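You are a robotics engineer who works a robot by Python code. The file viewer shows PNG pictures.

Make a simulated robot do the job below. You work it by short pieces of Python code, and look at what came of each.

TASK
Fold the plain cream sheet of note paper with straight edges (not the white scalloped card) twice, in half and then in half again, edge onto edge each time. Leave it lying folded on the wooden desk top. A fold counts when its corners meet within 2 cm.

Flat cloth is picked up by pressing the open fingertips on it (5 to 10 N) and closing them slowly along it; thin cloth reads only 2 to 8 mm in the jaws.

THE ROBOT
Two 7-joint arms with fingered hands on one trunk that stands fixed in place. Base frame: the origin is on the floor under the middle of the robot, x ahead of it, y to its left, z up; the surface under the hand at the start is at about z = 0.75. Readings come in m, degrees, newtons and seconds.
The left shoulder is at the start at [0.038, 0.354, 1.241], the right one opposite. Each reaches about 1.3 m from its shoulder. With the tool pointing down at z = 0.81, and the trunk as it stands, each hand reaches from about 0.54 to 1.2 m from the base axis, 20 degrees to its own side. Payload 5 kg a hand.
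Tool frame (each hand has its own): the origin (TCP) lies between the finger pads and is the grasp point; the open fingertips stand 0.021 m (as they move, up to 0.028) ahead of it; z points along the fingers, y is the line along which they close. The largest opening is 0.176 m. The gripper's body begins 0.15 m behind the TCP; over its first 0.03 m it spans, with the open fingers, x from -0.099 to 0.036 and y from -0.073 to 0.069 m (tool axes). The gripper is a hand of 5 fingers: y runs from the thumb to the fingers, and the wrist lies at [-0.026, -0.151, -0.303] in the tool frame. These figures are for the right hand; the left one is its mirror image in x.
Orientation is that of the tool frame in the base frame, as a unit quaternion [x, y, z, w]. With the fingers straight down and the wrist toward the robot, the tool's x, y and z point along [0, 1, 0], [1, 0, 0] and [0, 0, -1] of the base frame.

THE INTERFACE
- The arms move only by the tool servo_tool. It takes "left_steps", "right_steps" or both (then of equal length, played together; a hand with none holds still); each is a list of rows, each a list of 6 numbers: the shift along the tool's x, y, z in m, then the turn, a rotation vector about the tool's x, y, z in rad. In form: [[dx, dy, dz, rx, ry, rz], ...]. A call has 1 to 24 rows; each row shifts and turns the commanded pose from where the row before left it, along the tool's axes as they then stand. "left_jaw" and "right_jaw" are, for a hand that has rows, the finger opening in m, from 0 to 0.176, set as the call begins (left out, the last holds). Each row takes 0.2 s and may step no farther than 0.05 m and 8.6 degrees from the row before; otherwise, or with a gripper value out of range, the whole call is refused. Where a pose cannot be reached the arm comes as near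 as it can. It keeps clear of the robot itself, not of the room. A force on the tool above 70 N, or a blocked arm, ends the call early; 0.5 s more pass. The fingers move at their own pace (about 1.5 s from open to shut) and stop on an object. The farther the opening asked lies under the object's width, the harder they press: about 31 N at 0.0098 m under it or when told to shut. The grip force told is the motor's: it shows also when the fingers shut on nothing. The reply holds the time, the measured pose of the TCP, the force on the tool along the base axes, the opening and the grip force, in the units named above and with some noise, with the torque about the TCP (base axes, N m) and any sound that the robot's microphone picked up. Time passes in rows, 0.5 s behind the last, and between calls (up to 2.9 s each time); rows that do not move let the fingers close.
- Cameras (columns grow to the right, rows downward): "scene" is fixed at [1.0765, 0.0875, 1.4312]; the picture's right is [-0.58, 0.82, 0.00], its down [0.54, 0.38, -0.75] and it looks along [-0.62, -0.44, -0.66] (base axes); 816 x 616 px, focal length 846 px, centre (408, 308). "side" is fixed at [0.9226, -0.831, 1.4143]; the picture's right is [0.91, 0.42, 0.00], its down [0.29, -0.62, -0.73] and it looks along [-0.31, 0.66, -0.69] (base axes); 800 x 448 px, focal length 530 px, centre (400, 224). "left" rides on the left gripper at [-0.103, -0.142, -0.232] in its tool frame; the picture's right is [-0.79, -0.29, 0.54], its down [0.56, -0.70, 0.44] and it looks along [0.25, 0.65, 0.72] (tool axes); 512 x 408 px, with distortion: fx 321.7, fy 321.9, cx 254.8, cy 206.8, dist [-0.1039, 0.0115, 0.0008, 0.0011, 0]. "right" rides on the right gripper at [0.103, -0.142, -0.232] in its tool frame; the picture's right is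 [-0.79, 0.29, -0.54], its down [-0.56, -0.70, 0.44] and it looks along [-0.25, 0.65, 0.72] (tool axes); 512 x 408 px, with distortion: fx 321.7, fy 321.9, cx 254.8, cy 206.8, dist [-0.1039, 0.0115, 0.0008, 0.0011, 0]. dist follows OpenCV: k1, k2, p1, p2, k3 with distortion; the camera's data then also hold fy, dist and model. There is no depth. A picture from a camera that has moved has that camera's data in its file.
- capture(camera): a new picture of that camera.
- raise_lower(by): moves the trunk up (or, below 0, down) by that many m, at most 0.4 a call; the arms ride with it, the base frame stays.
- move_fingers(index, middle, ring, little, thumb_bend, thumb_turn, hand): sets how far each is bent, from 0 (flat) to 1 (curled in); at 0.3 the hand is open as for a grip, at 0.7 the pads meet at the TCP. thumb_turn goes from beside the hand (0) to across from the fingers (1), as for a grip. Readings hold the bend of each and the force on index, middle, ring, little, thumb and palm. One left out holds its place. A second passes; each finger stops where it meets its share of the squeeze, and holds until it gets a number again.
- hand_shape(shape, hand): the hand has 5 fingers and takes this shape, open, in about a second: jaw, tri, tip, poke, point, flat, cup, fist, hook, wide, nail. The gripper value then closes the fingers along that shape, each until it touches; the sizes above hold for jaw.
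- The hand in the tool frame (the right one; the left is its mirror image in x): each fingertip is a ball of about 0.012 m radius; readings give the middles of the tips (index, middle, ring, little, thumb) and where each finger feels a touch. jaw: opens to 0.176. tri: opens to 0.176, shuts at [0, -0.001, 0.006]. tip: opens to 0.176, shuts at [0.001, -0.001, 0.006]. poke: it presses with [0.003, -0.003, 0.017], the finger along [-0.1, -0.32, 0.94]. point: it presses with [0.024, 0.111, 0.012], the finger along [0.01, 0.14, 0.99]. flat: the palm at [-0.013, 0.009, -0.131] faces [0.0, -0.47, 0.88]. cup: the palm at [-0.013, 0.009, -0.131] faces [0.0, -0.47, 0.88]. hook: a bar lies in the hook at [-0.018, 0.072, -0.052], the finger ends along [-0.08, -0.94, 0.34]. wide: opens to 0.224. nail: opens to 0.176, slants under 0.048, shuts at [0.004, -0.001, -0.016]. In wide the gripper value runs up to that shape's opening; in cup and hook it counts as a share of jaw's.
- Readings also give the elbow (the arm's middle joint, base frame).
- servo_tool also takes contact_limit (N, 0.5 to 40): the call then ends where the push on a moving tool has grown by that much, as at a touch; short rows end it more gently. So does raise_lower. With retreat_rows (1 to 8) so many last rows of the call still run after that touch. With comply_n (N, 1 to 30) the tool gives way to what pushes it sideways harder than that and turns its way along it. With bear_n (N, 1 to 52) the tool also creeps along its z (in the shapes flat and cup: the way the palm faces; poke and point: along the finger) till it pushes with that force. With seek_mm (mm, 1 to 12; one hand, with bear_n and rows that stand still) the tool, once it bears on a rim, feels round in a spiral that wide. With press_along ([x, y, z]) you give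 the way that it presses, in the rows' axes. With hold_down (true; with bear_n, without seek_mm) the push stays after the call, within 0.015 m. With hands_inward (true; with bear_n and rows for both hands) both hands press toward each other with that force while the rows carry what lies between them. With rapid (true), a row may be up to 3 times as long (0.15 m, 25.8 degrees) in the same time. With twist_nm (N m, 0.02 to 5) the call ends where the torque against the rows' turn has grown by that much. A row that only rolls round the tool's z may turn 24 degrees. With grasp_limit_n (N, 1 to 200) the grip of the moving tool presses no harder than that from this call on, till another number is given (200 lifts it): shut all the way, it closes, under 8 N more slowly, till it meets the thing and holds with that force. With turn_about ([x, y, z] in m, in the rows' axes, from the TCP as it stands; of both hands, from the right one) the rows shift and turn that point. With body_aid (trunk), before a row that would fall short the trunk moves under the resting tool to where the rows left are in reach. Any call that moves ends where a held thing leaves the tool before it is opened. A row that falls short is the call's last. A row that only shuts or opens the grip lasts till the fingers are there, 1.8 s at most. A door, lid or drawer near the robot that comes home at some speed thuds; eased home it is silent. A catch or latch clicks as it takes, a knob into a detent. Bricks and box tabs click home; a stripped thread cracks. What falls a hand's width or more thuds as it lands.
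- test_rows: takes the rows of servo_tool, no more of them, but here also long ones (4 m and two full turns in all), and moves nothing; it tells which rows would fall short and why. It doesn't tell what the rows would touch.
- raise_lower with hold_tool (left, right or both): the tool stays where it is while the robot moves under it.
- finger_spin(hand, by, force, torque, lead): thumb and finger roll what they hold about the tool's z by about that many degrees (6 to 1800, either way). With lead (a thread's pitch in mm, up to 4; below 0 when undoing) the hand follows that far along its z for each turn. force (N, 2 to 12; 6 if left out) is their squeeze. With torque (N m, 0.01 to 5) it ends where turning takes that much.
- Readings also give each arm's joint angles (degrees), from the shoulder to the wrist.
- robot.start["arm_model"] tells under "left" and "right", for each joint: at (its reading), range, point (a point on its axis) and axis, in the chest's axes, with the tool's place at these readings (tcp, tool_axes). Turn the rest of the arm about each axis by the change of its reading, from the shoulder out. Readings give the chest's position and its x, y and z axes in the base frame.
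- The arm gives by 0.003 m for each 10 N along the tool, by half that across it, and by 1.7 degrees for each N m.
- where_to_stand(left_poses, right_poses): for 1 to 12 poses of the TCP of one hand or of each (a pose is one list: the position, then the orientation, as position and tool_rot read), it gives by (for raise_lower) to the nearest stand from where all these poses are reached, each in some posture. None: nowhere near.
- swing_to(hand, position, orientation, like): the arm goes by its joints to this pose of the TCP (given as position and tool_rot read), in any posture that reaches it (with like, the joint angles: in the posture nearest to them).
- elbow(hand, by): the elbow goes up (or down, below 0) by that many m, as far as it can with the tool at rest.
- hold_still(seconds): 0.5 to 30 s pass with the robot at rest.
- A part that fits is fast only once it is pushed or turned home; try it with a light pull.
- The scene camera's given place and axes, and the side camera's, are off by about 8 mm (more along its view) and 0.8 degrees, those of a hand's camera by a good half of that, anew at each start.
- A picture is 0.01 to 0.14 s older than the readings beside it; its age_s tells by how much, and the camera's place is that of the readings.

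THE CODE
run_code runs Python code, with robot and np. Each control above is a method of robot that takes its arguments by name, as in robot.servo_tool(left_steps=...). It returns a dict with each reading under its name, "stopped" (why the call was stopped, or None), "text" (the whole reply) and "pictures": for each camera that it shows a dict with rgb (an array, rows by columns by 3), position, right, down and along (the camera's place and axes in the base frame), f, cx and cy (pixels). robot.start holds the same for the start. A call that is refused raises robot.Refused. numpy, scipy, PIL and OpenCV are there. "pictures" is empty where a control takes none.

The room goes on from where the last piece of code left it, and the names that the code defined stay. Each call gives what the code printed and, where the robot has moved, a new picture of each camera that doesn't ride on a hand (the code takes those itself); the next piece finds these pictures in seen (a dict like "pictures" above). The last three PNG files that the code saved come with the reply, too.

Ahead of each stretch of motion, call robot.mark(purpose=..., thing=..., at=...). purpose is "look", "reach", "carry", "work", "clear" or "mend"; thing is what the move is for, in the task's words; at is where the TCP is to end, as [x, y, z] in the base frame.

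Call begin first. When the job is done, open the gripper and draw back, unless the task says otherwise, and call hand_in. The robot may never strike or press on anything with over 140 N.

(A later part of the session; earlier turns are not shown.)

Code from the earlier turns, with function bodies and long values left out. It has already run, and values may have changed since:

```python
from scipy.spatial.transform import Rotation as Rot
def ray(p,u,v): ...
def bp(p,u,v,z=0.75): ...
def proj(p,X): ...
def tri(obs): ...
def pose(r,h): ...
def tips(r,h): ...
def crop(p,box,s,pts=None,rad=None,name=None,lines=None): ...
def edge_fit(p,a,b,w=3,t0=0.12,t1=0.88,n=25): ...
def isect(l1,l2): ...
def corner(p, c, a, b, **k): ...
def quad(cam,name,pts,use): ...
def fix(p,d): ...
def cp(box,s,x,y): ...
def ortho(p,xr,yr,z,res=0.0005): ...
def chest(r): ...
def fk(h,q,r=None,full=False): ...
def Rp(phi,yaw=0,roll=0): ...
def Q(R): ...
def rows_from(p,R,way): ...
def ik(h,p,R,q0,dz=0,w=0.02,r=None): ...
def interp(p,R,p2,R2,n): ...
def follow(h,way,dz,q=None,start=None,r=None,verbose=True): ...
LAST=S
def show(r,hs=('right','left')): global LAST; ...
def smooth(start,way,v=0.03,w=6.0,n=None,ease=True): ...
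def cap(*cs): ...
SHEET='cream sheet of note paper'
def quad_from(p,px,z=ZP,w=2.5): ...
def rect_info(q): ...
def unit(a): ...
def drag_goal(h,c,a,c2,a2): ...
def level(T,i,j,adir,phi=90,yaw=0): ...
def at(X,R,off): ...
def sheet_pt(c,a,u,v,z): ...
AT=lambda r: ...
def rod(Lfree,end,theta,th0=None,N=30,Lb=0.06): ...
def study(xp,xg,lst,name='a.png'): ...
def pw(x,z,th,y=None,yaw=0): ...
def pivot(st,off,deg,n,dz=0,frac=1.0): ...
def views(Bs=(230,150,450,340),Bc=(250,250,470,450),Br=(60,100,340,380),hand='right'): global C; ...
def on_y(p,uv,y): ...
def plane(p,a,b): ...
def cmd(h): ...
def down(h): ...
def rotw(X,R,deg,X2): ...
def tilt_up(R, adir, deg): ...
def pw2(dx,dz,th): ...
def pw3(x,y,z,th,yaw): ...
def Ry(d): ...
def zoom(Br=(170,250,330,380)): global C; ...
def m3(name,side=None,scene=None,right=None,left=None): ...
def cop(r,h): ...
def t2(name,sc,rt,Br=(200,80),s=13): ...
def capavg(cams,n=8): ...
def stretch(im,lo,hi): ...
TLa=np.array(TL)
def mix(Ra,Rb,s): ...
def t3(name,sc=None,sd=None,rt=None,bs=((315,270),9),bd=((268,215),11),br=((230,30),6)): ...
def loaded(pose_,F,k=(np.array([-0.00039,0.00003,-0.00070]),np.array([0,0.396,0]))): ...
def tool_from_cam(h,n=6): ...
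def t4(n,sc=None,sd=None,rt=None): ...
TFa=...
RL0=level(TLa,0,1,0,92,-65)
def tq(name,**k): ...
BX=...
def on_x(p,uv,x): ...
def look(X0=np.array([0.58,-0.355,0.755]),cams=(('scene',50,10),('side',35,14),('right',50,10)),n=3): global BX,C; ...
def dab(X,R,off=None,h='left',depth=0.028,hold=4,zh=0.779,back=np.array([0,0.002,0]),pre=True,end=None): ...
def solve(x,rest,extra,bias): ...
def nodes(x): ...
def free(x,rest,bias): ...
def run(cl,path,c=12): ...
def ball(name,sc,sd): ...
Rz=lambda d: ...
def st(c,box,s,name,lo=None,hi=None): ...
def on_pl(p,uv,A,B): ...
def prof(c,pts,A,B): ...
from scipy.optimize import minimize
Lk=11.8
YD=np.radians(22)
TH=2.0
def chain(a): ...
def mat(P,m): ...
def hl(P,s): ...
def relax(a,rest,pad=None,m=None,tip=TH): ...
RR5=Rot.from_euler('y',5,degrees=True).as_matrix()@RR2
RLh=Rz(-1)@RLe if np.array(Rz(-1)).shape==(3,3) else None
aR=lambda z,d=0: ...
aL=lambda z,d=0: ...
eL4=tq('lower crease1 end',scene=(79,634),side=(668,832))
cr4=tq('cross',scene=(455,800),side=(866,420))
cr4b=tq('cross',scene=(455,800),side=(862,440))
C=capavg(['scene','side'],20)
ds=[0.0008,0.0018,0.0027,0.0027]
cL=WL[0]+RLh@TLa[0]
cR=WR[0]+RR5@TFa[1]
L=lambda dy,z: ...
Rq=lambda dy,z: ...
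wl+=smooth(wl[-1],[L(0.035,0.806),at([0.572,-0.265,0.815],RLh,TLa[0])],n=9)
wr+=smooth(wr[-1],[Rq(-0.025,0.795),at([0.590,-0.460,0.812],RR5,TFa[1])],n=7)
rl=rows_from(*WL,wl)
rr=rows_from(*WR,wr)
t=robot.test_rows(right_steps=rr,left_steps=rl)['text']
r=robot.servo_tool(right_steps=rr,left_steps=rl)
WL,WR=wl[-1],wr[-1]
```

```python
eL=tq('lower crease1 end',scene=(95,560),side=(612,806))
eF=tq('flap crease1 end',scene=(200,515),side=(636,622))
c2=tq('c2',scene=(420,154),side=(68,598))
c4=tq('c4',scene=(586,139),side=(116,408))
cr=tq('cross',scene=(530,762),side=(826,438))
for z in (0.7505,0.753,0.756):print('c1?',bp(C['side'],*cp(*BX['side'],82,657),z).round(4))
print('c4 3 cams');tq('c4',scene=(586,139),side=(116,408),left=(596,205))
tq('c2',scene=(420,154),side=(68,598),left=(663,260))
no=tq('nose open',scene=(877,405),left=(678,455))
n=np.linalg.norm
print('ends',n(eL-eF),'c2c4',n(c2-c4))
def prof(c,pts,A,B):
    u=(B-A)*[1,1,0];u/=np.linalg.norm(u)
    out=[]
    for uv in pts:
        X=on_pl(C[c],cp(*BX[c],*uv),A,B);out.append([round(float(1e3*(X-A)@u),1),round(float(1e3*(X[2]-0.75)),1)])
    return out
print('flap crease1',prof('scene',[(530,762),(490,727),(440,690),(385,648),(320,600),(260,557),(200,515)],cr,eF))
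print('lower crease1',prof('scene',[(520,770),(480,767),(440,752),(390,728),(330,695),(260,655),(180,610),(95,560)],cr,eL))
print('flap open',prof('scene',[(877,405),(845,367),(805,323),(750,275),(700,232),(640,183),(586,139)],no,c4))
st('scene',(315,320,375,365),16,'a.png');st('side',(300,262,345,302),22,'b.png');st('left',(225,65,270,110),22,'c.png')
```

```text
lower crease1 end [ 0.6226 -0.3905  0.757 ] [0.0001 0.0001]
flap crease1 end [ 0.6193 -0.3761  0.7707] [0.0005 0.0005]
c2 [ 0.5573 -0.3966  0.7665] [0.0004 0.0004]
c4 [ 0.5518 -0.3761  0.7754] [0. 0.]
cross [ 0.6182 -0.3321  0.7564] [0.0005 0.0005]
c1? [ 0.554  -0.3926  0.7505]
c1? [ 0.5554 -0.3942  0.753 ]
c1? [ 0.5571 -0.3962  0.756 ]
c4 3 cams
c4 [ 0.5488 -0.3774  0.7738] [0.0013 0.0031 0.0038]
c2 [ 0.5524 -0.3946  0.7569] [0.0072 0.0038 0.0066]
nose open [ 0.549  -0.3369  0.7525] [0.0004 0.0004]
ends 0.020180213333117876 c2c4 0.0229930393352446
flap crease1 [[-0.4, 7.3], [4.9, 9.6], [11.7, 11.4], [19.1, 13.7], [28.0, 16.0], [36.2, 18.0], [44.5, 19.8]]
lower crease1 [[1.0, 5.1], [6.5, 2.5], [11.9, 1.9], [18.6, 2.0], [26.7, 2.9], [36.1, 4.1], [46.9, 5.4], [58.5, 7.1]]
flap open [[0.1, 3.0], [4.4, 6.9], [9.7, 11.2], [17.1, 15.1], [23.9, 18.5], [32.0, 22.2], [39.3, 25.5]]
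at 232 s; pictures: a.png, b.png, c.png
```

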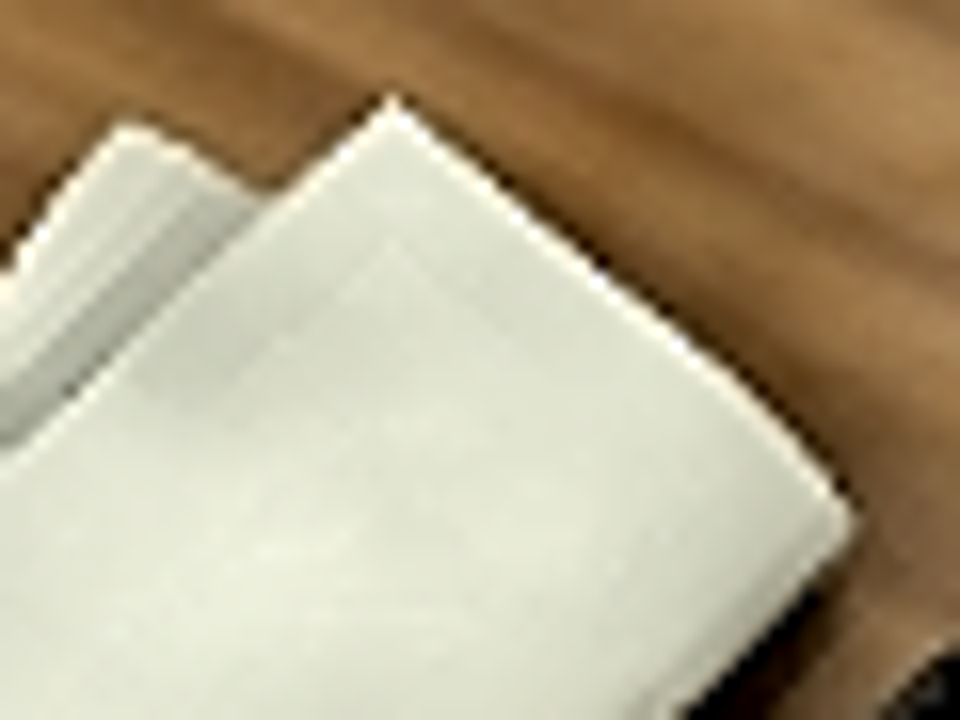

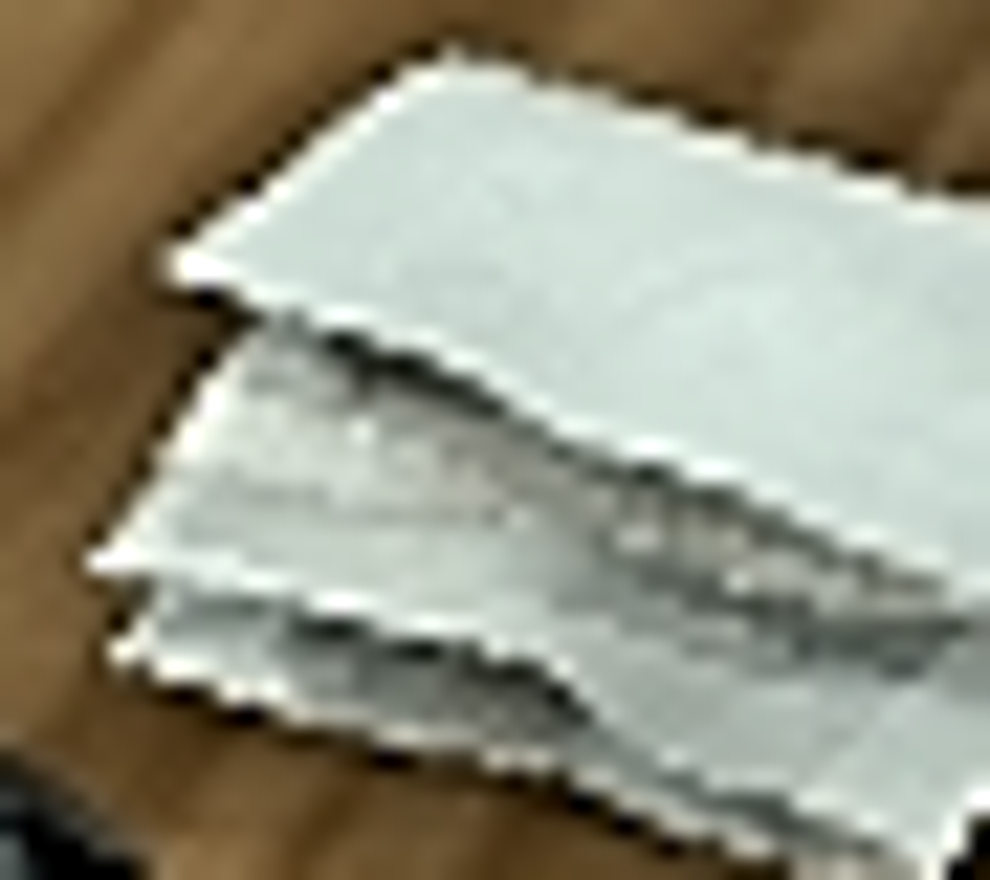

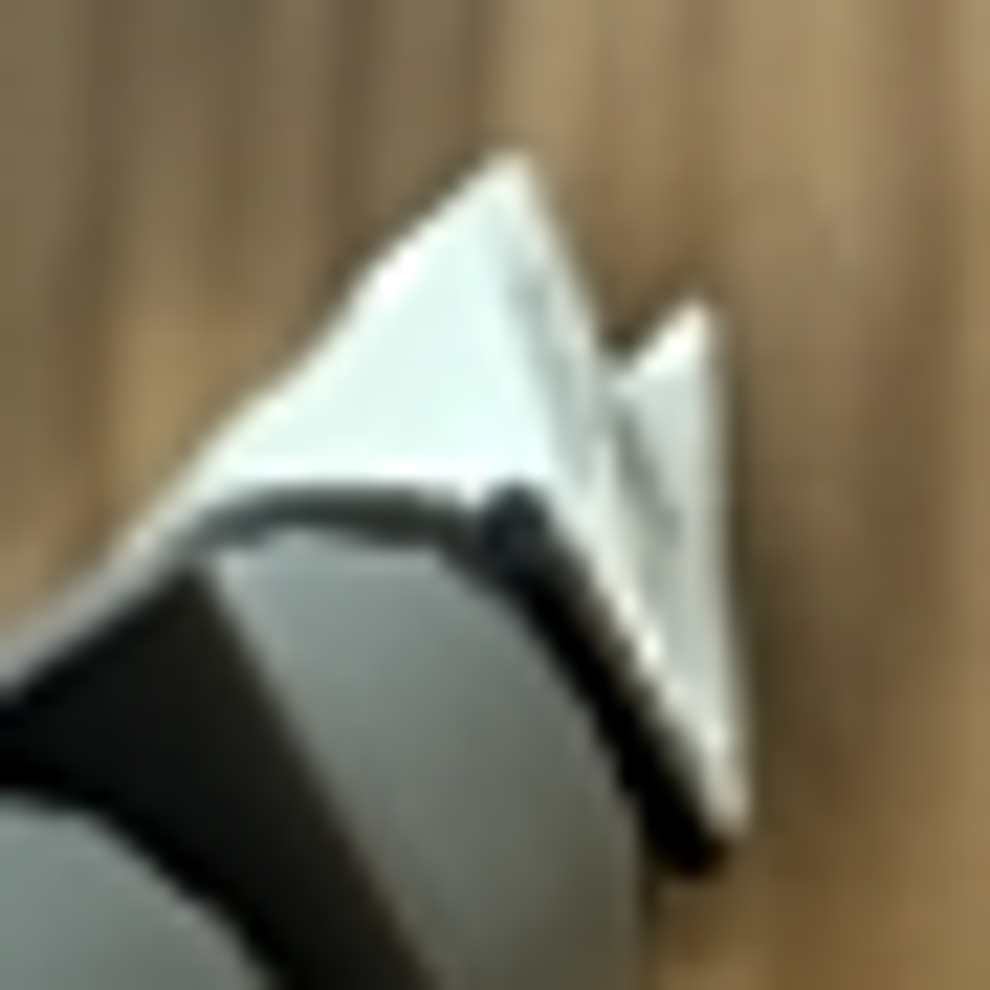

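```python
look(np.array([0.565,-0.365,0.760]),cams=(('left',30,16),('right',40,12),('side',30,16)),n=10)
C.update(capavg(['scene'],5))
for c in('left','right'):
    print(c,np.round(C[c]['position'],3))
    for nm,X in(('c4',c4),('c2',c2),('eF',eF),('eL',eL),('no',no)):
        uv=proj(C[c],X)[0];print('  ',nm,((uv+0.5-np.array(BX[c][0]))*BX[c][1]).round(0))
```

```text
{'left': ((215, 62), 16), 'right': ((238, 61), 12), 'side': ((288, 247), 16)}
left [0.358 0.    0.97 ]
   c4 [474. 213.]
   c2 [501. 168.]
   eF [  3. 685.]
   eL [ 96. 679.]
   no [699. 649.]
right [ 0.336 -0.704  0.979]
   c4 [500. 425.]
   c2 [494. 628.]
   eF [889. 717.]
   eL [838. 881.]
   no [330. 304.]
at 232 s; pictures: a.png, b.png, c.png
```

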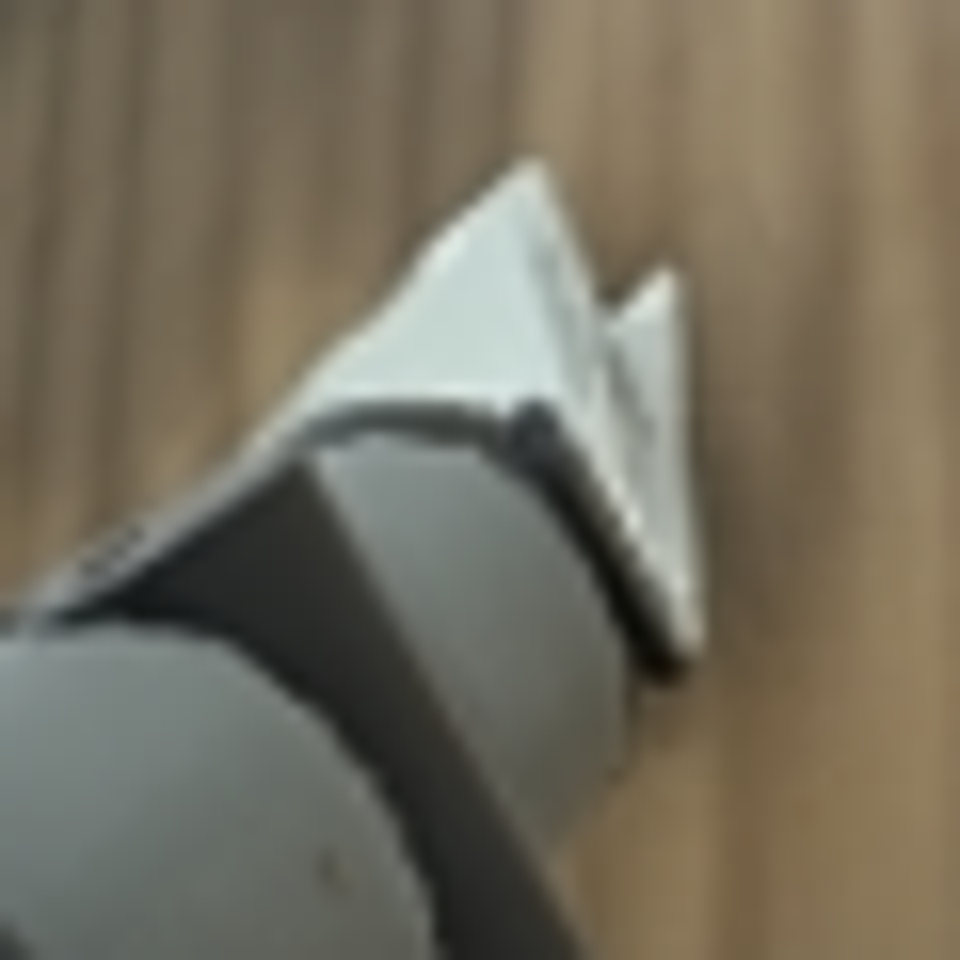

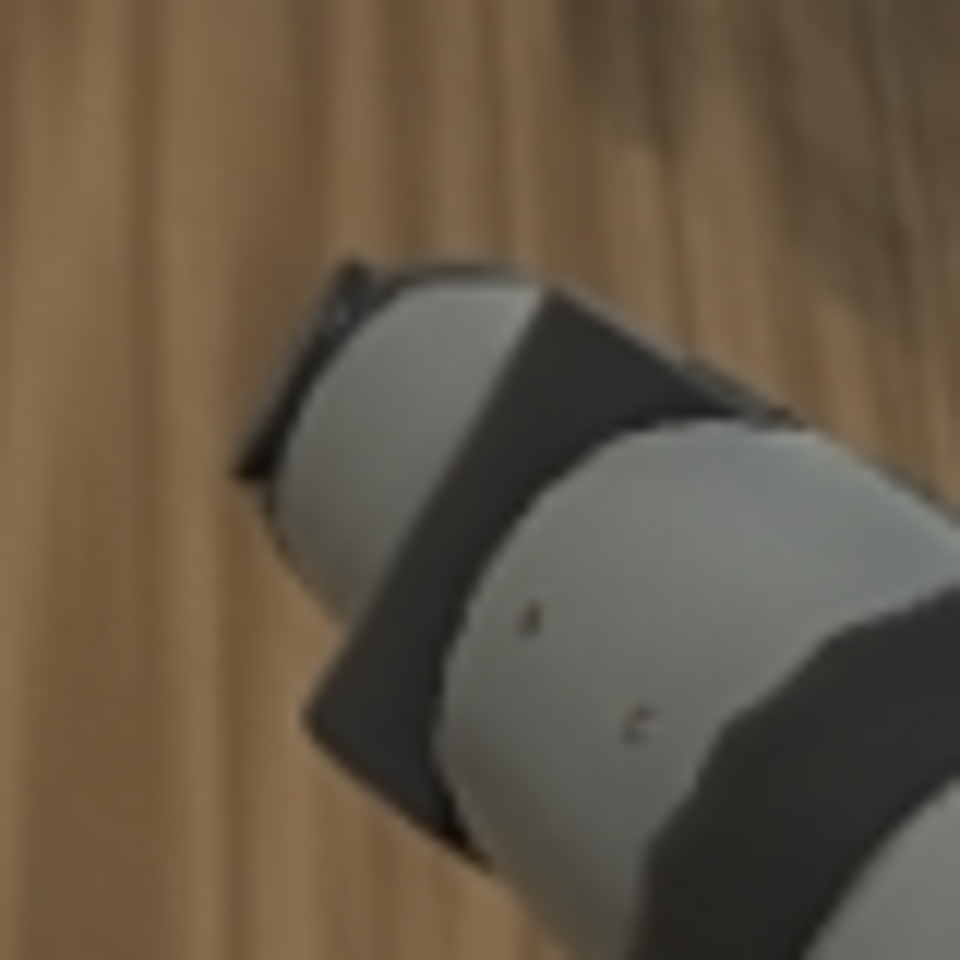

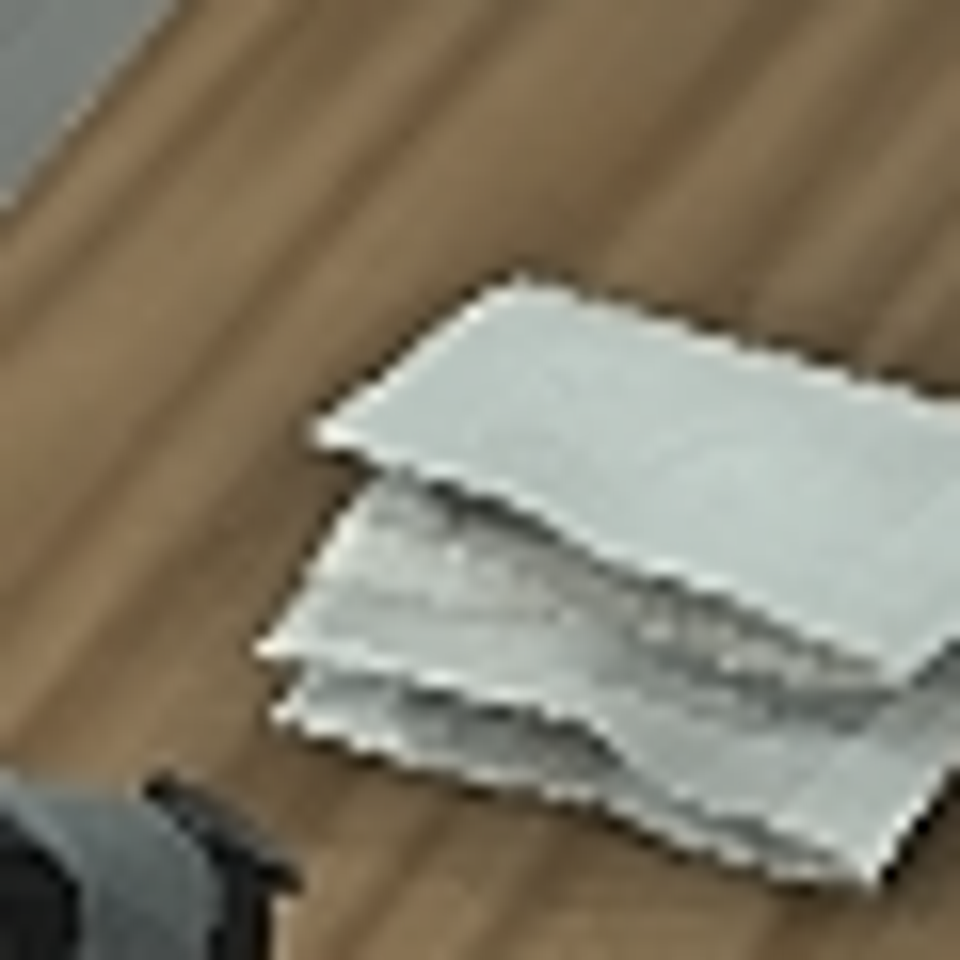

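```python
BX['scene']=((281,312),10)
o=np.array([34,-13])
c1=tq('c1',side=(272,716),left=tuple(np.array([674,263])-o))
no=tq('nose open',scene=(877,405),left=tuple(np.array([697,660])-o))
print(n(no-c1),n(no-c2),n(no-c4),'c1c4',n(c1-c4),'c1c2',n(c1-c2))
print('lower outer',prof('left',[tuple(np.array(u)-o) for u in[(703,640),(700,570),(695,500),(690,430),(688,360),(682,275)]],no,c1))
print('flap open',prof('scene',[(877,405),(845,367),(805,323),(750,275),(700,232),(640,183),(586,139)],no,c4))
```

```text
c1 [ 0.5547 -0.3928  0.7515] [0.0001 0.0001]
nose open [ 0.5512 -0.335   0.7549] [0.0008 0.0008]
0.058030300500521 0.0629443107342755 0.04595088872571141 c1c4 0.029328682506701467 c1c2 0.01565743902014313
lower outer [[2.4, 3.6], [12.3, 3.0], [22.3, 2.5], [32.5, 2.1], [43.5, 1.2], [56.8, 0.7]]
flap open [[0.3, 5.8], [4.7, 9.4], [10.2, 13.3], [17.9, 16.6], [25.0, 19.6], [33.4, 22.7], [41.1, 25.5]]
at 232 s; pictures: none, as the robot has not moved
```

```python
def relax2(a,rest,pad,m,nose=None,upd=True):
    def E(a):
        e=np.abs(a-rest);return np.sum(np.where(e<YD,.5*e*e,YD*(e-.5*YD)+.02*(e-YD)**2))
    cons=[{'type':'ineq','fun':lambda a:chain(a)[2:6,1]},
          {'type':'ineq','fun':lambda a:np.array([chain(a)[i,1]-hl(chain(a),chain(a)[i,0])-t for i,t in((7,TH),(8,TH),(9,TH))])},
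          {'type':'ineq','fun':lambda a:np.radians(160)-a[4]},
          {'type':'eq','fun':lambda a:(mat(chain(a),5*Lk+m)-pad)[1:] if pad[0]<0 else mat(chain(a),5*Lk+m)-pad}]
    if nose is not None: cons.append({'type':'eq','fun':lambda a:chain(a)[5]-nose})
    o=minimize(E,a,constraints=cons,method='SLSQP',options=dict(maxiter=400,ftol=1e-12))
    a=o.x;e=a-rest
    return a,rest+np.sign(e)*np.maximum(np.abs(e)-YD,0)*.96,o.fun
for nm,r0 in(('crease1 end',[0,1,6,22,140,2,3,2]),('open end',[0,0,0,0,138,12,4,0])):
  for m in (30,35.4,40):
   for el in (45,60):
    rest=np.radians(r0);a=rest.copy();h0=mat(chain(a),5*Lk+m)[1]
    for h in np.linspace(h0,TH+.3,8): a,rest,_=relax2(a,rest,np.array([-1,h]),m)
    pad=mat(chain(a),5*Lk+m);N0=chain(a)[5];print(nm,'m',m,'elev',el,'nose',N0.round(1),np.degrees(a).round(0))
    for d in np.arange(.5,12.1,.5):
        # nose path: rises first, then in
        ds_=d*np.cos(np.radians(el))*(d/12)**.5;dh_=d*np.sin(np.radians(el))
        Nn=N0+[-ds_,dh_];r_=rest.copy()
        a,rest,E0=relax2(a,rest,pad,m,Nn)
        if d in(1,2,4,6,8,10,12):
            Fx=(relax2(a,r_,pad,m,Nn+[-.03,0])[2]-E0)/.03/YD;Fz=(relax2(a,r_,pad,m,Nn+[0,.03])[2]-E0)/.03/YD
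            b,_,_=relax(rest.copy(),rest.copy());P=chain(b)
            print('   ',(Nn-N0).round(1),'F/My',round(Fx,2),round(Fz,2),'held',np.degrees(a).round(0),'| free',np.degrees(b).round(0),'tip',P[9].round(1),'top',P[:,1].max().round(1))
```

```text
y 0.5 -0.2 held [ -0.   5.  21.  31. 120.  34.  14. -42.] | free [  0.   1.   6.  22. 140.  12.   3. -19.] tip [10.9 11.7] top 11.7
    [-6.  10.4] F/My 0.46 -0.21 held [ -0.   6.  23.  32. 114.  42.  10. -45.] | free [  0.   1.   6.  22. 136.  20.   3. -23.] tip [11.2 10.9] top 10.9
open end m 30 elev 45 nose [58.9  1.5] [  0.  -0.   0.   7. 160.  20.  -4.  -3.]
    [-0.2  0.7] F/My -0.0 -9.08 held [   -0.     3.    -6.    13.   157.    23.    -7. -1803.] | free [    0.     0.     0.     0.   138.    12.     4. -1778.] tip [17.6 19.8] top 19.8
    [-0.6  1.4] F/My 0.0 0.0 held [  -0.    3.   -9.   19.  152.   27.  -10. -543.] | free [   0.    0.    0.    0.  138.   12.    4. -613.] tip [27.5  7.3] top 19.0
    [-1.6  2.8] F/My 37.06 0.0 held [  -0.    3.   -9.   19.  152.   27.  -10. -543.] | free [   0.    0.    0.    0.  138.   12.    4. -565.] tip [36.9  9.8] top 19.0
    [-3.   4.2] F/My -0.0 0.0 held [   -2.    14.   -29.    54.   120.    60.   -31. -1089.] | free [    2.     0.    -8.    27.   133.    34.   -11. -1048.] tip [13.7  2.1] top 9.4
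    [-4.6  5.7] F/My -4.12 -542.85 held [   -2.     9.   -23.    55.   117.    61.   -32. -1809.] | free [    3.     0.    -9.    28.   131.    34.   -14. -1756.] tip [14.8  2.1] top 9.8
    [-6.5  7.1] F/My -0.0 -6.2 held [   -5.    21.   -37.    67.   106.    74.   -32. -2508.] | free [    5.     2.   -18.    40.   120.    46.   -15. -2488.] tip [13.9  2.2] top 11.7
    [-8.5  8.5] F/My -0.0 0.0 held [     -0.      34.     -69.      89.      89.      89.      -2. -550288.] | free [      6.      15.     -47.      60.     101.      59.     -29. -550683.] tip [26.2  4.1] top 15.7
open end m 30 elev 60 nose [58.9  1.5] [  0.  -0.   0.   7. 160.  20.  -4.  -3.]
    [-0.1  0.9] F/My 6.35 0.02 held [ -0.   0.   0.  12. 156.  24.  -8.  -3.] | free [  0.   0.   0.   0. 138.  12.   4.   0.] tip [18.8 24.1] top 24.1
    [-0.4  1.7] F/My 0.0 0.0 held [   -0.     5.    -9.    20.   150.    29.   -10. 29646.] | free [    0.     0.     0.     0.   138.    12.     4. 28439.] tip [18.9 24.4] top 24.4
    [-1.2  3.5] F/My 45.07 1.95 held [   -0.     5.    -9.    21.   150.    29.   -11. 29657.] | free [    0.     0.     0.     0.   138.    12.     4. 29635.] tip [29.2  7.2] top 19.0
    [-2.1  5.2] F/My 0.0 -0.0 held [   -1.     8.   -16.    32.   141.    39.   -20. 29693.] | free [    0.     0.     0.    11.   138.    17.     2. 29671.] tip [34.6  5.8] top 13.6
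    [-3.3  6.9] F/My 0.6 -0.15 held [    0.    -0.     1.    43.   124.    57.   -41. 30057.] | free [    0.     0.    -0.    21.   135.    33.   -19. 30033.] tip [33.6  2. ] top 9.1
    [-4.6  8.7] F/My 0.57 -0.2 held [    0.    -0.     4.    49.   118.    63.   -50. 30057.] | free [    0.     0.    -0.    24.   133.    38.   -29. 30037.] tip [33.7  2. ] top 9.4
    [-6.  10.4] F/My 0.51 -0.23 held [   -0.    -0.     8.    52.   114.    68.   -59. 30057.] | free [    0.     0.    -0.    27.   130.    43.   -38. 30037.] tip [33.5  2.1] top 10.0
open end m 35.4 elev 45 nose [58.9  1.9] [  0.   0.   0.   9. 155.  21.   5.  -8.]
    [-0.2  0.7] F/My 1.06 -0.18 held [  0.   4.  -8.  17. 150.  24.   6. -11.] | free [  0.   0.   0.   0. 138.  12.   4.   0.] tip [18.8 24.1] top 24.1
    [-0.6  1.4] F/My 1.0 -0.16 held [  1.   7. -17.  25. 144.  28.   7. -14.] | free [  0.   0.   0.   3. 138.  12.   4.   0.] tip [17.6 22.6] top 22.6
    [-1.6  2.8] F/My 0.87 -0.14 held [  1.  14. -30.  39. 132.  37.  10. -22.] | free [  2.   1.  -7.  17. 138.  15.   4.  -0.] tip [13.8 15.6] top 15.6
    [-3.   4.2] F/My 0.75 -0.14 held [  1.  19. -40.  52. 119.  49.  10. -28.] | free [  4.   3. -17.  29. 138.  27.   4.  -5.] tip [11.9  5.6] top 8.5
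    [-4.6  5.7] F/My 0.66 -0.17 held [  0.  23. -48.  64. 106.  60.   8. -33.] | free [  5.   5. -24.  42. 128.  38.   4. -11.] tip [11.9  2.7] top 10.3
    [-6.5  7.1] F/My 0.6 -0.24 held [  0.  26. -53.  76.  93.  71.   7. -38.] | free [  5.   7. -29.  54. 115.  48.   4. -16.] tip [11.9  2.4] top 12.7
    [-8.5  8.5] F/My 0.57 -0.39 held [  0.  26. -53.  88.  77.  80.   7. -44.] | free [  5.   8. -30.  66.  99.  58.   4. -22.] tip [11.7  2.6] top 15.1
open end m 35.4 elev 60 nose [58.9  1.9] [  0.   0.   0.   9. 155.  21.   5.  -8.]
    [-0.1  0.9] F/My 0.29 -0.01 held [  0.  -0.   1.  12. 151.  23.   5. -10.] | free [  0.   0.   0.   0. 138.  12.   4.   0.] tip [18.8 24.1] top 24.1
    [-0.4  1.7] F/My 34007403560136.66 -0.05 held [  0.  -0.   0.  17. 145.  26.   6. -14.] | free [  0.   0.   0.   0. 138.  12.   4.   0.] tip [18.8 24.1] top 24.1
    [-1.2  3.5] F/My -0.41 0.04 held [   -1798.     -363.    -1411.     4653.    -1231.    -1482.     5053. -3961078.] | free [   -1776.     -376.    -1393.     4623.    -1225.    -1468.     5031. -3961049.] tip [9.1 3.3] top 15.9
    [-2.1  5.2] F/My -0.06 -0.02 held [   -1798.     -363.    -1402.     4645.    -1223.    -1491.     5053. -3961079.] | free [   -1776.     -376.    -1393.     4625.    -1222.    -1475.     5031. -3961057.] tip [8.8 5.7] top 15.9
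    [-3.3  6.9] F/My 0.13 -0.07 held [   -1798.     -363.    -1394.     4638.    -1216.    -1498.     5052. -3961080.] | free [   -1776.     -376.    -1392.     4626.    -1219.    -1481.     5031. -3961058.] tip [9.2 6.5] top 16.2
    [-4.6  8.7] F/My 0.25 -0.12 held [   -1798.     -363.    -1386.     4633.    -1210.    -1504.     5051. -3961080.] | free [   -1776.     -376.    -1392.     4628.    -1217.    -1486.     5031. -3961058.] tip [9.7 7.3] top 16.5
    [-6.  10.4] F/My 0.32 -0.18 held [   -1798.     -363.    -1378.     4630.    -1206.    -1510.     5049. -3961082.] | free [   -1776.     -376.    -1391.     4629.    -1215.    -1491.     5031. -3961059.] tip [10.1  8. ] top 16.8
open end m 40 elev 45 nose [58.8  2. ] [  0.   0.   1.   9. 154.  21.   5.  -7.]
    [-0.2  0.7] F/My 1.15 -0.23 held [ -0.   3.  -6.  17. 149.  24.   6. -10.] | free [  0.   0.   0.   0. 138.  12.   4.   0.] tip [18.8 24.1] top 24.1
    [-0.6  1.4] F/My 0.9 -0.18 held [  0.   8. -16.  25. 144.  28.   8. -14.] | free [  0.   0.   0.   3. 138.  12.   4.   0.] tip [17.7 22.8] top 22.8
    [-1.6  2.8] F/My 0.88 -0.16 held [  2.  12. -29.  40. 131.  37.  11. -21.] | free [  1.   1.  -6.  17. 138.  15.   4.  -0.] tip [13.5 15. ] top 15.0
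    [-3.   4.2] F/My 0.76 -0.15 held [  1.  17. -39.  52. 118.  49.  10. -27.] | free [  4.   2. -16.  30. 138.  27.   4.  -5.] tip [11.8  4.6] top 8.5
    [-4.6  5.7] F/My 0.67 -0.19 held [  1.  21. -47.  65. 105.  60.   8. -32.] | free [  5.   3. -23.  42. 127.  38.   4. -10.] tip [11.9  2.5] top 10.5
    [-6.5  7.1] F/My 0.61 -0.27 held [  1.  24. -51.  77.  91.  71.   7. -38.] | free [  5.   5. -27.  55. 114.  49.   4. -16.] tip [11.9  2.2] top 12.9
    [-8.5  8.5] F/My 0.58 -0.44 held [  1.  23. -50.  89.  75.  81.   7. -43.] | free [  5.   6. -28.  66.  98.  58.   4. -21.] tip [11.6  2.7] top 15.4
open end m 40 elev 60 nose [58.8  2. ] [  0.   0.   1.   9. 154.  21.   5.  -7.]
    [-0.1  0.9] F/My 0.28 -0.01 held [ -0.   0.   1.  12. 151.  23.   6. -10.] | free [  0.   0.   0.   0. 138.  12.   4.   0.] tip [18.8 24.1] top 24.1
    [-0.4  1.7] F/My 0.51 -0.05 held [ -0.   0.   1.  17. 145.  26.   7. -13.] | free [  0.   0.   0.   0. 138.  12.   4.   0.] tip [18.8 24.1] top 24.1
    [-1.2  3.5] F/My 0.67 -0.09 held [  0.  -0.   0.  27. 133.  32.  10. -20.] | free [  0.   0.   0.   5. 138.  12.   4.   0.] tip [16.9 21.7] top 21.7
    [-2.1  5.2] F/My 0.67 -0.12 held [  0.   0.   1.  35. 122.  38.  12. -26.] | free [  0.   0.   0.  13. 138.  16.   4.  -4.] tip [13.8 15.5] top 15.5
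    [-3.3  6.9] F/My 0.62 -0.15 held [ -0.   0.   3.  41. 112.  46.  11. -32.] | free [  0.   0.   0.  19. 134.  24.   4. -10.] tip [12.5 11. ] top 11.0
    [-4.6  8.7] F/My 0.54 -0.16 held [ -0.   0.   6.  46. 102.  55.   9. -36.] | free [  0.   0.   0.  24. 124.  32.   4. -14.] tip [12.7 11.6] top 11.6
    [-6.  10.4] F/My 0.48 -0.17 held [ -0.   0.  11.  50.  94.  61.   8. -41.] | free [  0.   0.   0.  28. 116.  39.   4. -19.] tip [13.1 12.9] top 12.9
at 232 s; pictures: none, as the robot has not moved
```

```python
RLp=Rz(2.6)@Rot.from_euler('x',15,degrees=True).as_matrix()@RL0
print((RLp@(TLa[:]-TLa[0]).T).T.round(4).tolist())
XL=np.array([0.563,-0.3540])
aL=lambda z,d=0:at([XL[0]-0.06*d,XL[1]+d,z],RLp,TLa[0])
pl,Rl=cmd('left')
print(pl-WL[0])
wl=smooth(WL,[aL(0.803,0.014),aL(0.790,0.001)],n=9)+[aL(z) for z in(0.785,0.780,0.775,0.770,0.765,0.759,0.753,0.749,0.748)]
rl=rows_from(*WL,wl)
print(len(rl),np.abs(np.array(rl))[:,:3].max(),np.degrees(np.abs(np.array(rl))[:,3:].max()))
print(robot.test_rows(left_steps=rl)['text'][:700])
print(robot.start['arm_model']['left'] if isinstance(robot.start['arm_model']['left'],str) else [ (j.get('range')) for j in robot.start['arm_model']['left']['joints']] if 'joints' in robot.start['arm_model']['left'] else robot.start['arm_model']['left'].keys())
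```

```text
[[0.0, 0.0, 0.0], [0.0436, 0.002, 0.0], [0.0695, 0.0255, 0.0215], [0.0829, 0.0723, 0.056], [-0.0815, 0.031, 0.0355]]
left cmd-meas [-0.0007  0.0025  0.0001] [ 0.1  -0.03 -0.1 ] fit 0.0005
[-0.0009  0.0002  0.0008]
18 0.01021088671775635 3.1180191011677514
every row is in reach
left fingertips at the last pose, as now bent (base frame): [[0.563, -0.354, 0.748], [0.608, -0.353, 0.748], [0.634, -0.328, 0.769], [0.646, -0.281, 0.804], [0.482, -0.323, 0.784]]
dict_keys(['at', 'range', 'point', 'axis', 'slides', 'tcp', 'tool_axes'])
at 232 s; pictures: scene, side
```

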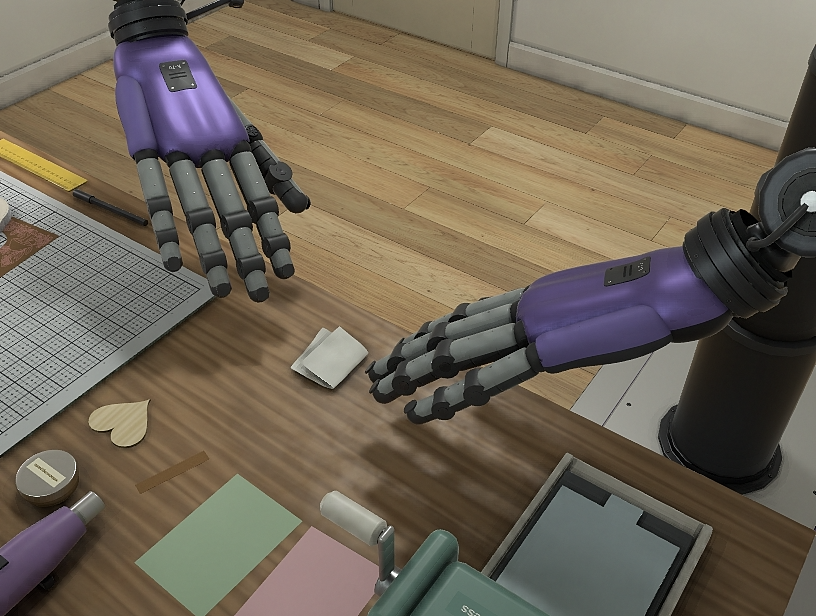

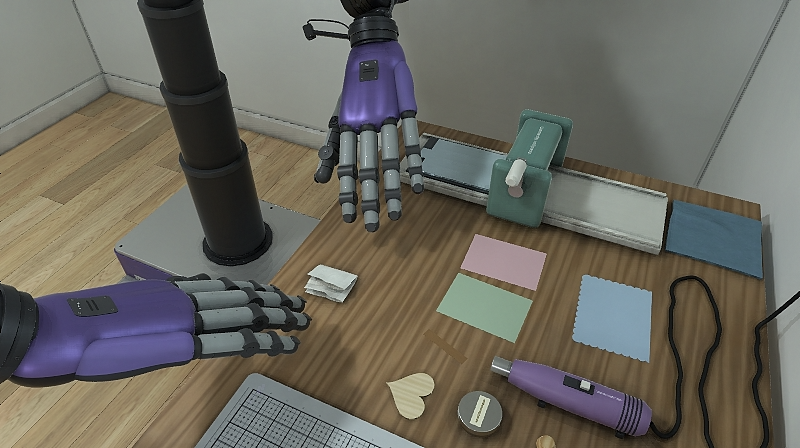

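```python
robot.mark(purpose='mend',thing=SHEET,at=[float(v) for v in aL(0.762)[0]])
r=robot.servo_tool(left_steps=rl);show(r,('left',))
WL=wl[-1]
look(np.array([0.59,-0.362,0.757]),cams=(('scene',50,10),('side',35,14),('left',45,10)),n=8)
```

```text
t 236.6 stopped None
left [ 0.5172 -0.1889  0.7518] z [ 0.199  0.254 -0.947] y [ 0.435 -0.888 -0.147] F [0.4, -0.1, 8.7] w 0.0 g 0.1 ff [0.0, 0.1, 0.0, 0.0, 0.0, 0.1]
   tips [[0.5641, -0.3591, 0.7639], [0.6085, -0.3568, 0.7635], [0.6332, -0.329, 0.7826], [0.645, -0.2808, 0.8151], [0.4816, -0.3249, 0.7945]] bend [0.0, 0.0, 0.0, 0.02, 0.7, 0.0] q [58.2, 1.2, -102.7, 93.6, 25.1, -66.8, 37.2]
["left joints allow a turn about the tool's z of: [90.0, -70.0]"]
{'scene': ((278, 311), 10), 'side': ((298, 247), 14), 'left': ((150, 86), 10)}
at 237 s; pictures: scene, side, a.png, b.png, c.png
```

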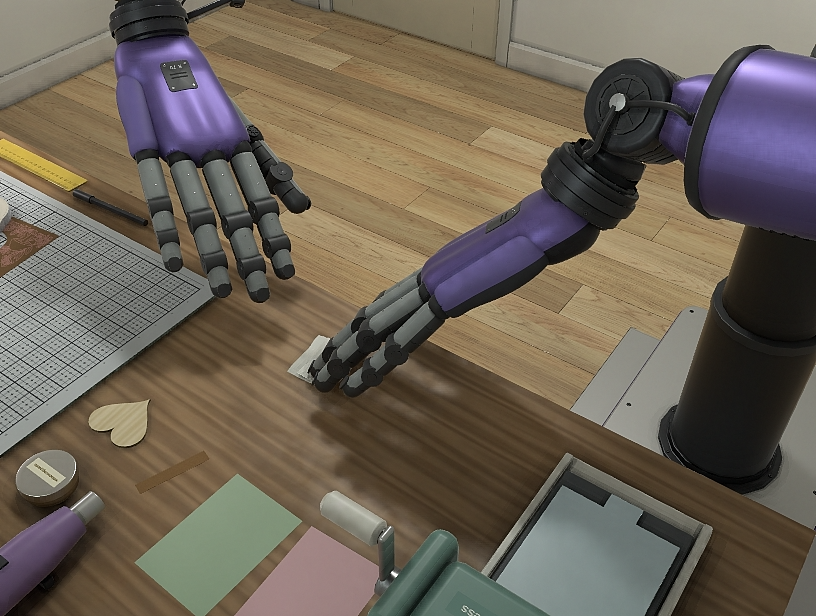

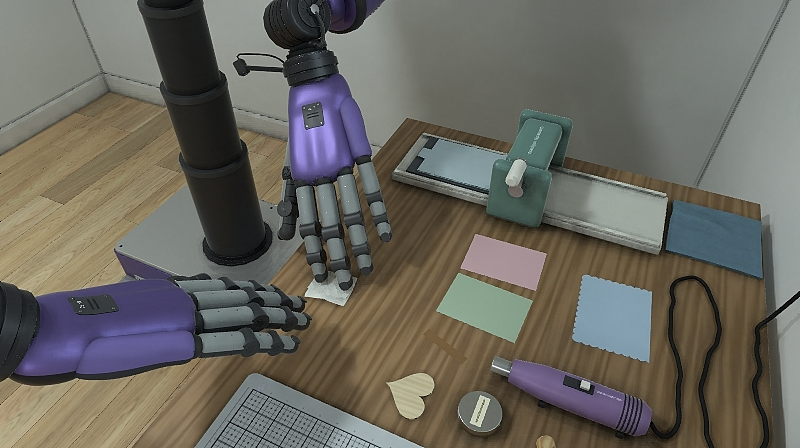

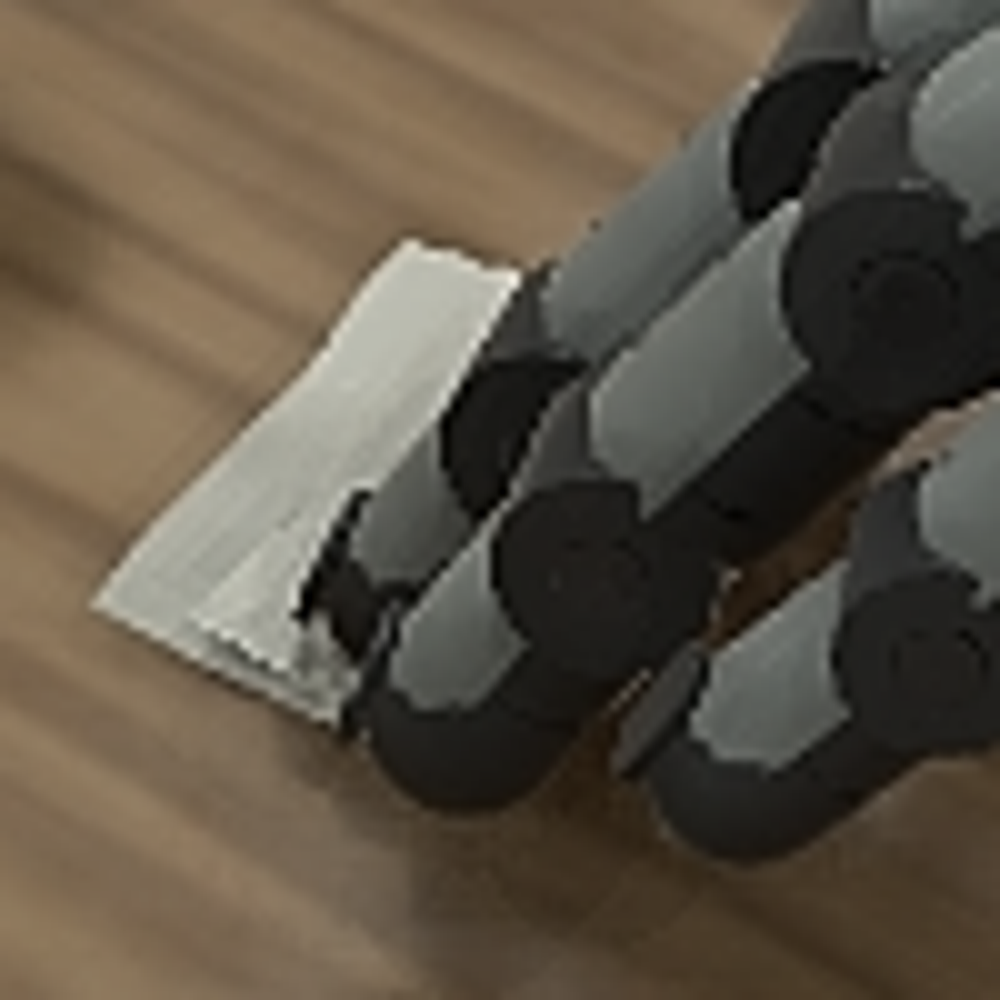

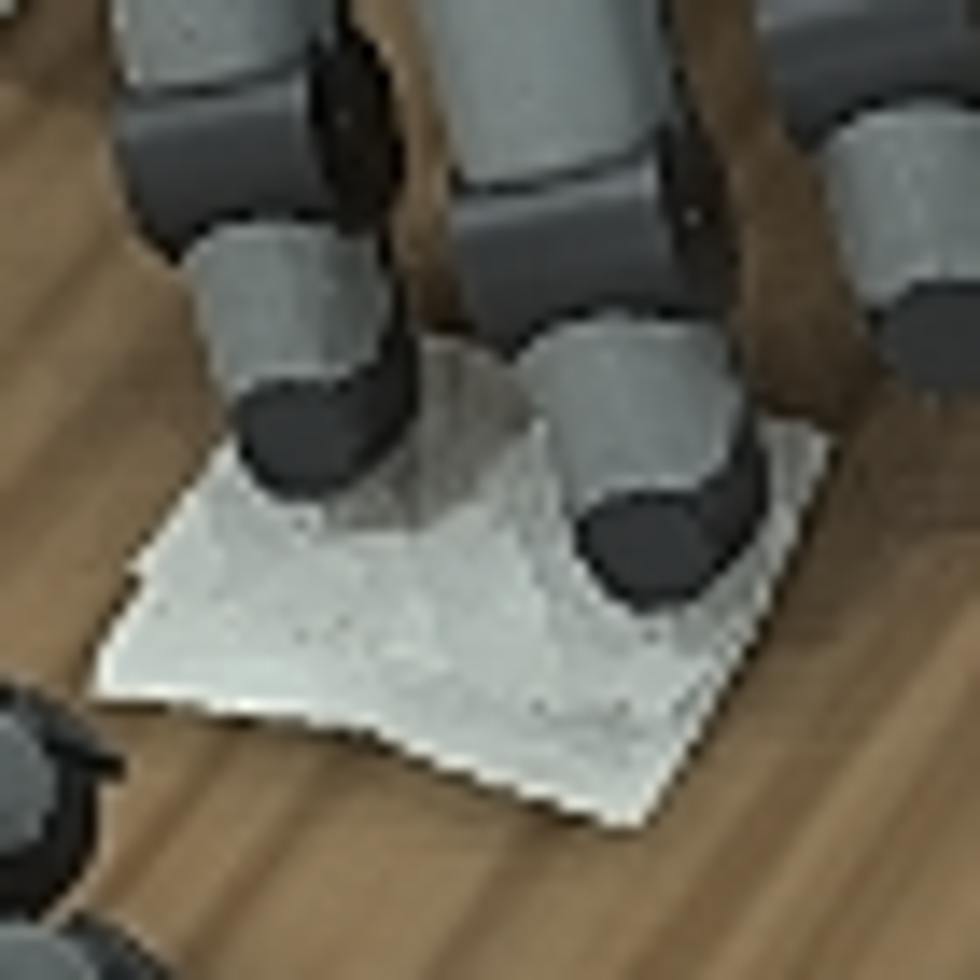

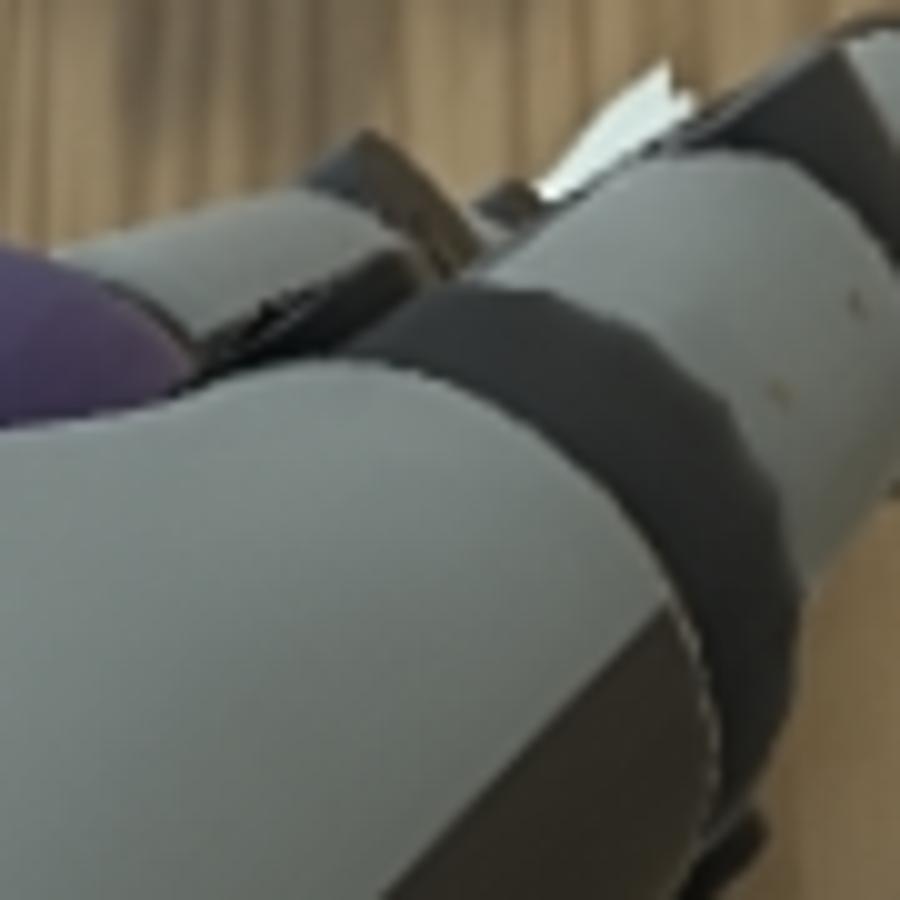

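```python
eL=tq('lower crease1 end',scene=(90,608),side=(638,832))
eF=tq('flap crease1 end',scene=(186,622),side=(676,735))
c2=tq('c2',scene=(410,237),side=(90,697))
print('c3?',bp(C['scene'],*cp(*BX['scene'],505,265),0.753).round(4),bp(C['side'],*cp(*BX['side'],128,572),0.753).round(4))
mid=tq('edge mid',scene=(305,372),side=(350,732))
for x in(0.618,0.619,0.620):print('cross',on_x(C['side'],cp(*BX['side'],836,437),x).round(4))
for z in (0.753,0.756):print('nose',bp(C['side'],*cp(*BX['side'],445,335),z).round(4),bp(C['side'],*cp(*BX['side'],505,358),z).round(4))
print(cop(LAST,'left'))
pts=tips(LAST,'left')[:3]
crop(C['side'],(298,247,368,317),14,pts=pts,rad=0.012,name='a.png');
```

```text
lower crease1 end [ 0.6256 -0.3934  0.752 ] [0.0002 0.0002]
flap crease1 end [ 0.6235 -0.3812  0.7547] [0.0003 0.0003]
c2 [ 0.5594 -0.4025  0.7524] [0.0003 0.0003]
c3? [ 0.5566 -0.3901  0.753 ] [ 0.5542 -0.3855  0.753 ]
edge mid [ 0.5881 -0.3955  0.7552] [0.0022 0.0022]
cross [ 0.618  -0.3325  0.7514]
cross [ 0.619  -0.3341  0.7536]
cross [ 0.62   -0.3357  0.7558]
nose [ 0.5691 -0.3388  0.753 ] [ 0.5774 -0.339   0.753 ]
nose [ 0.5707 -0.341   0.756 ] [ 0.5789 -0.3412  0.756 ]
[ 0.5793 -0.3521]
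at 237 s; pictures: a.png
```

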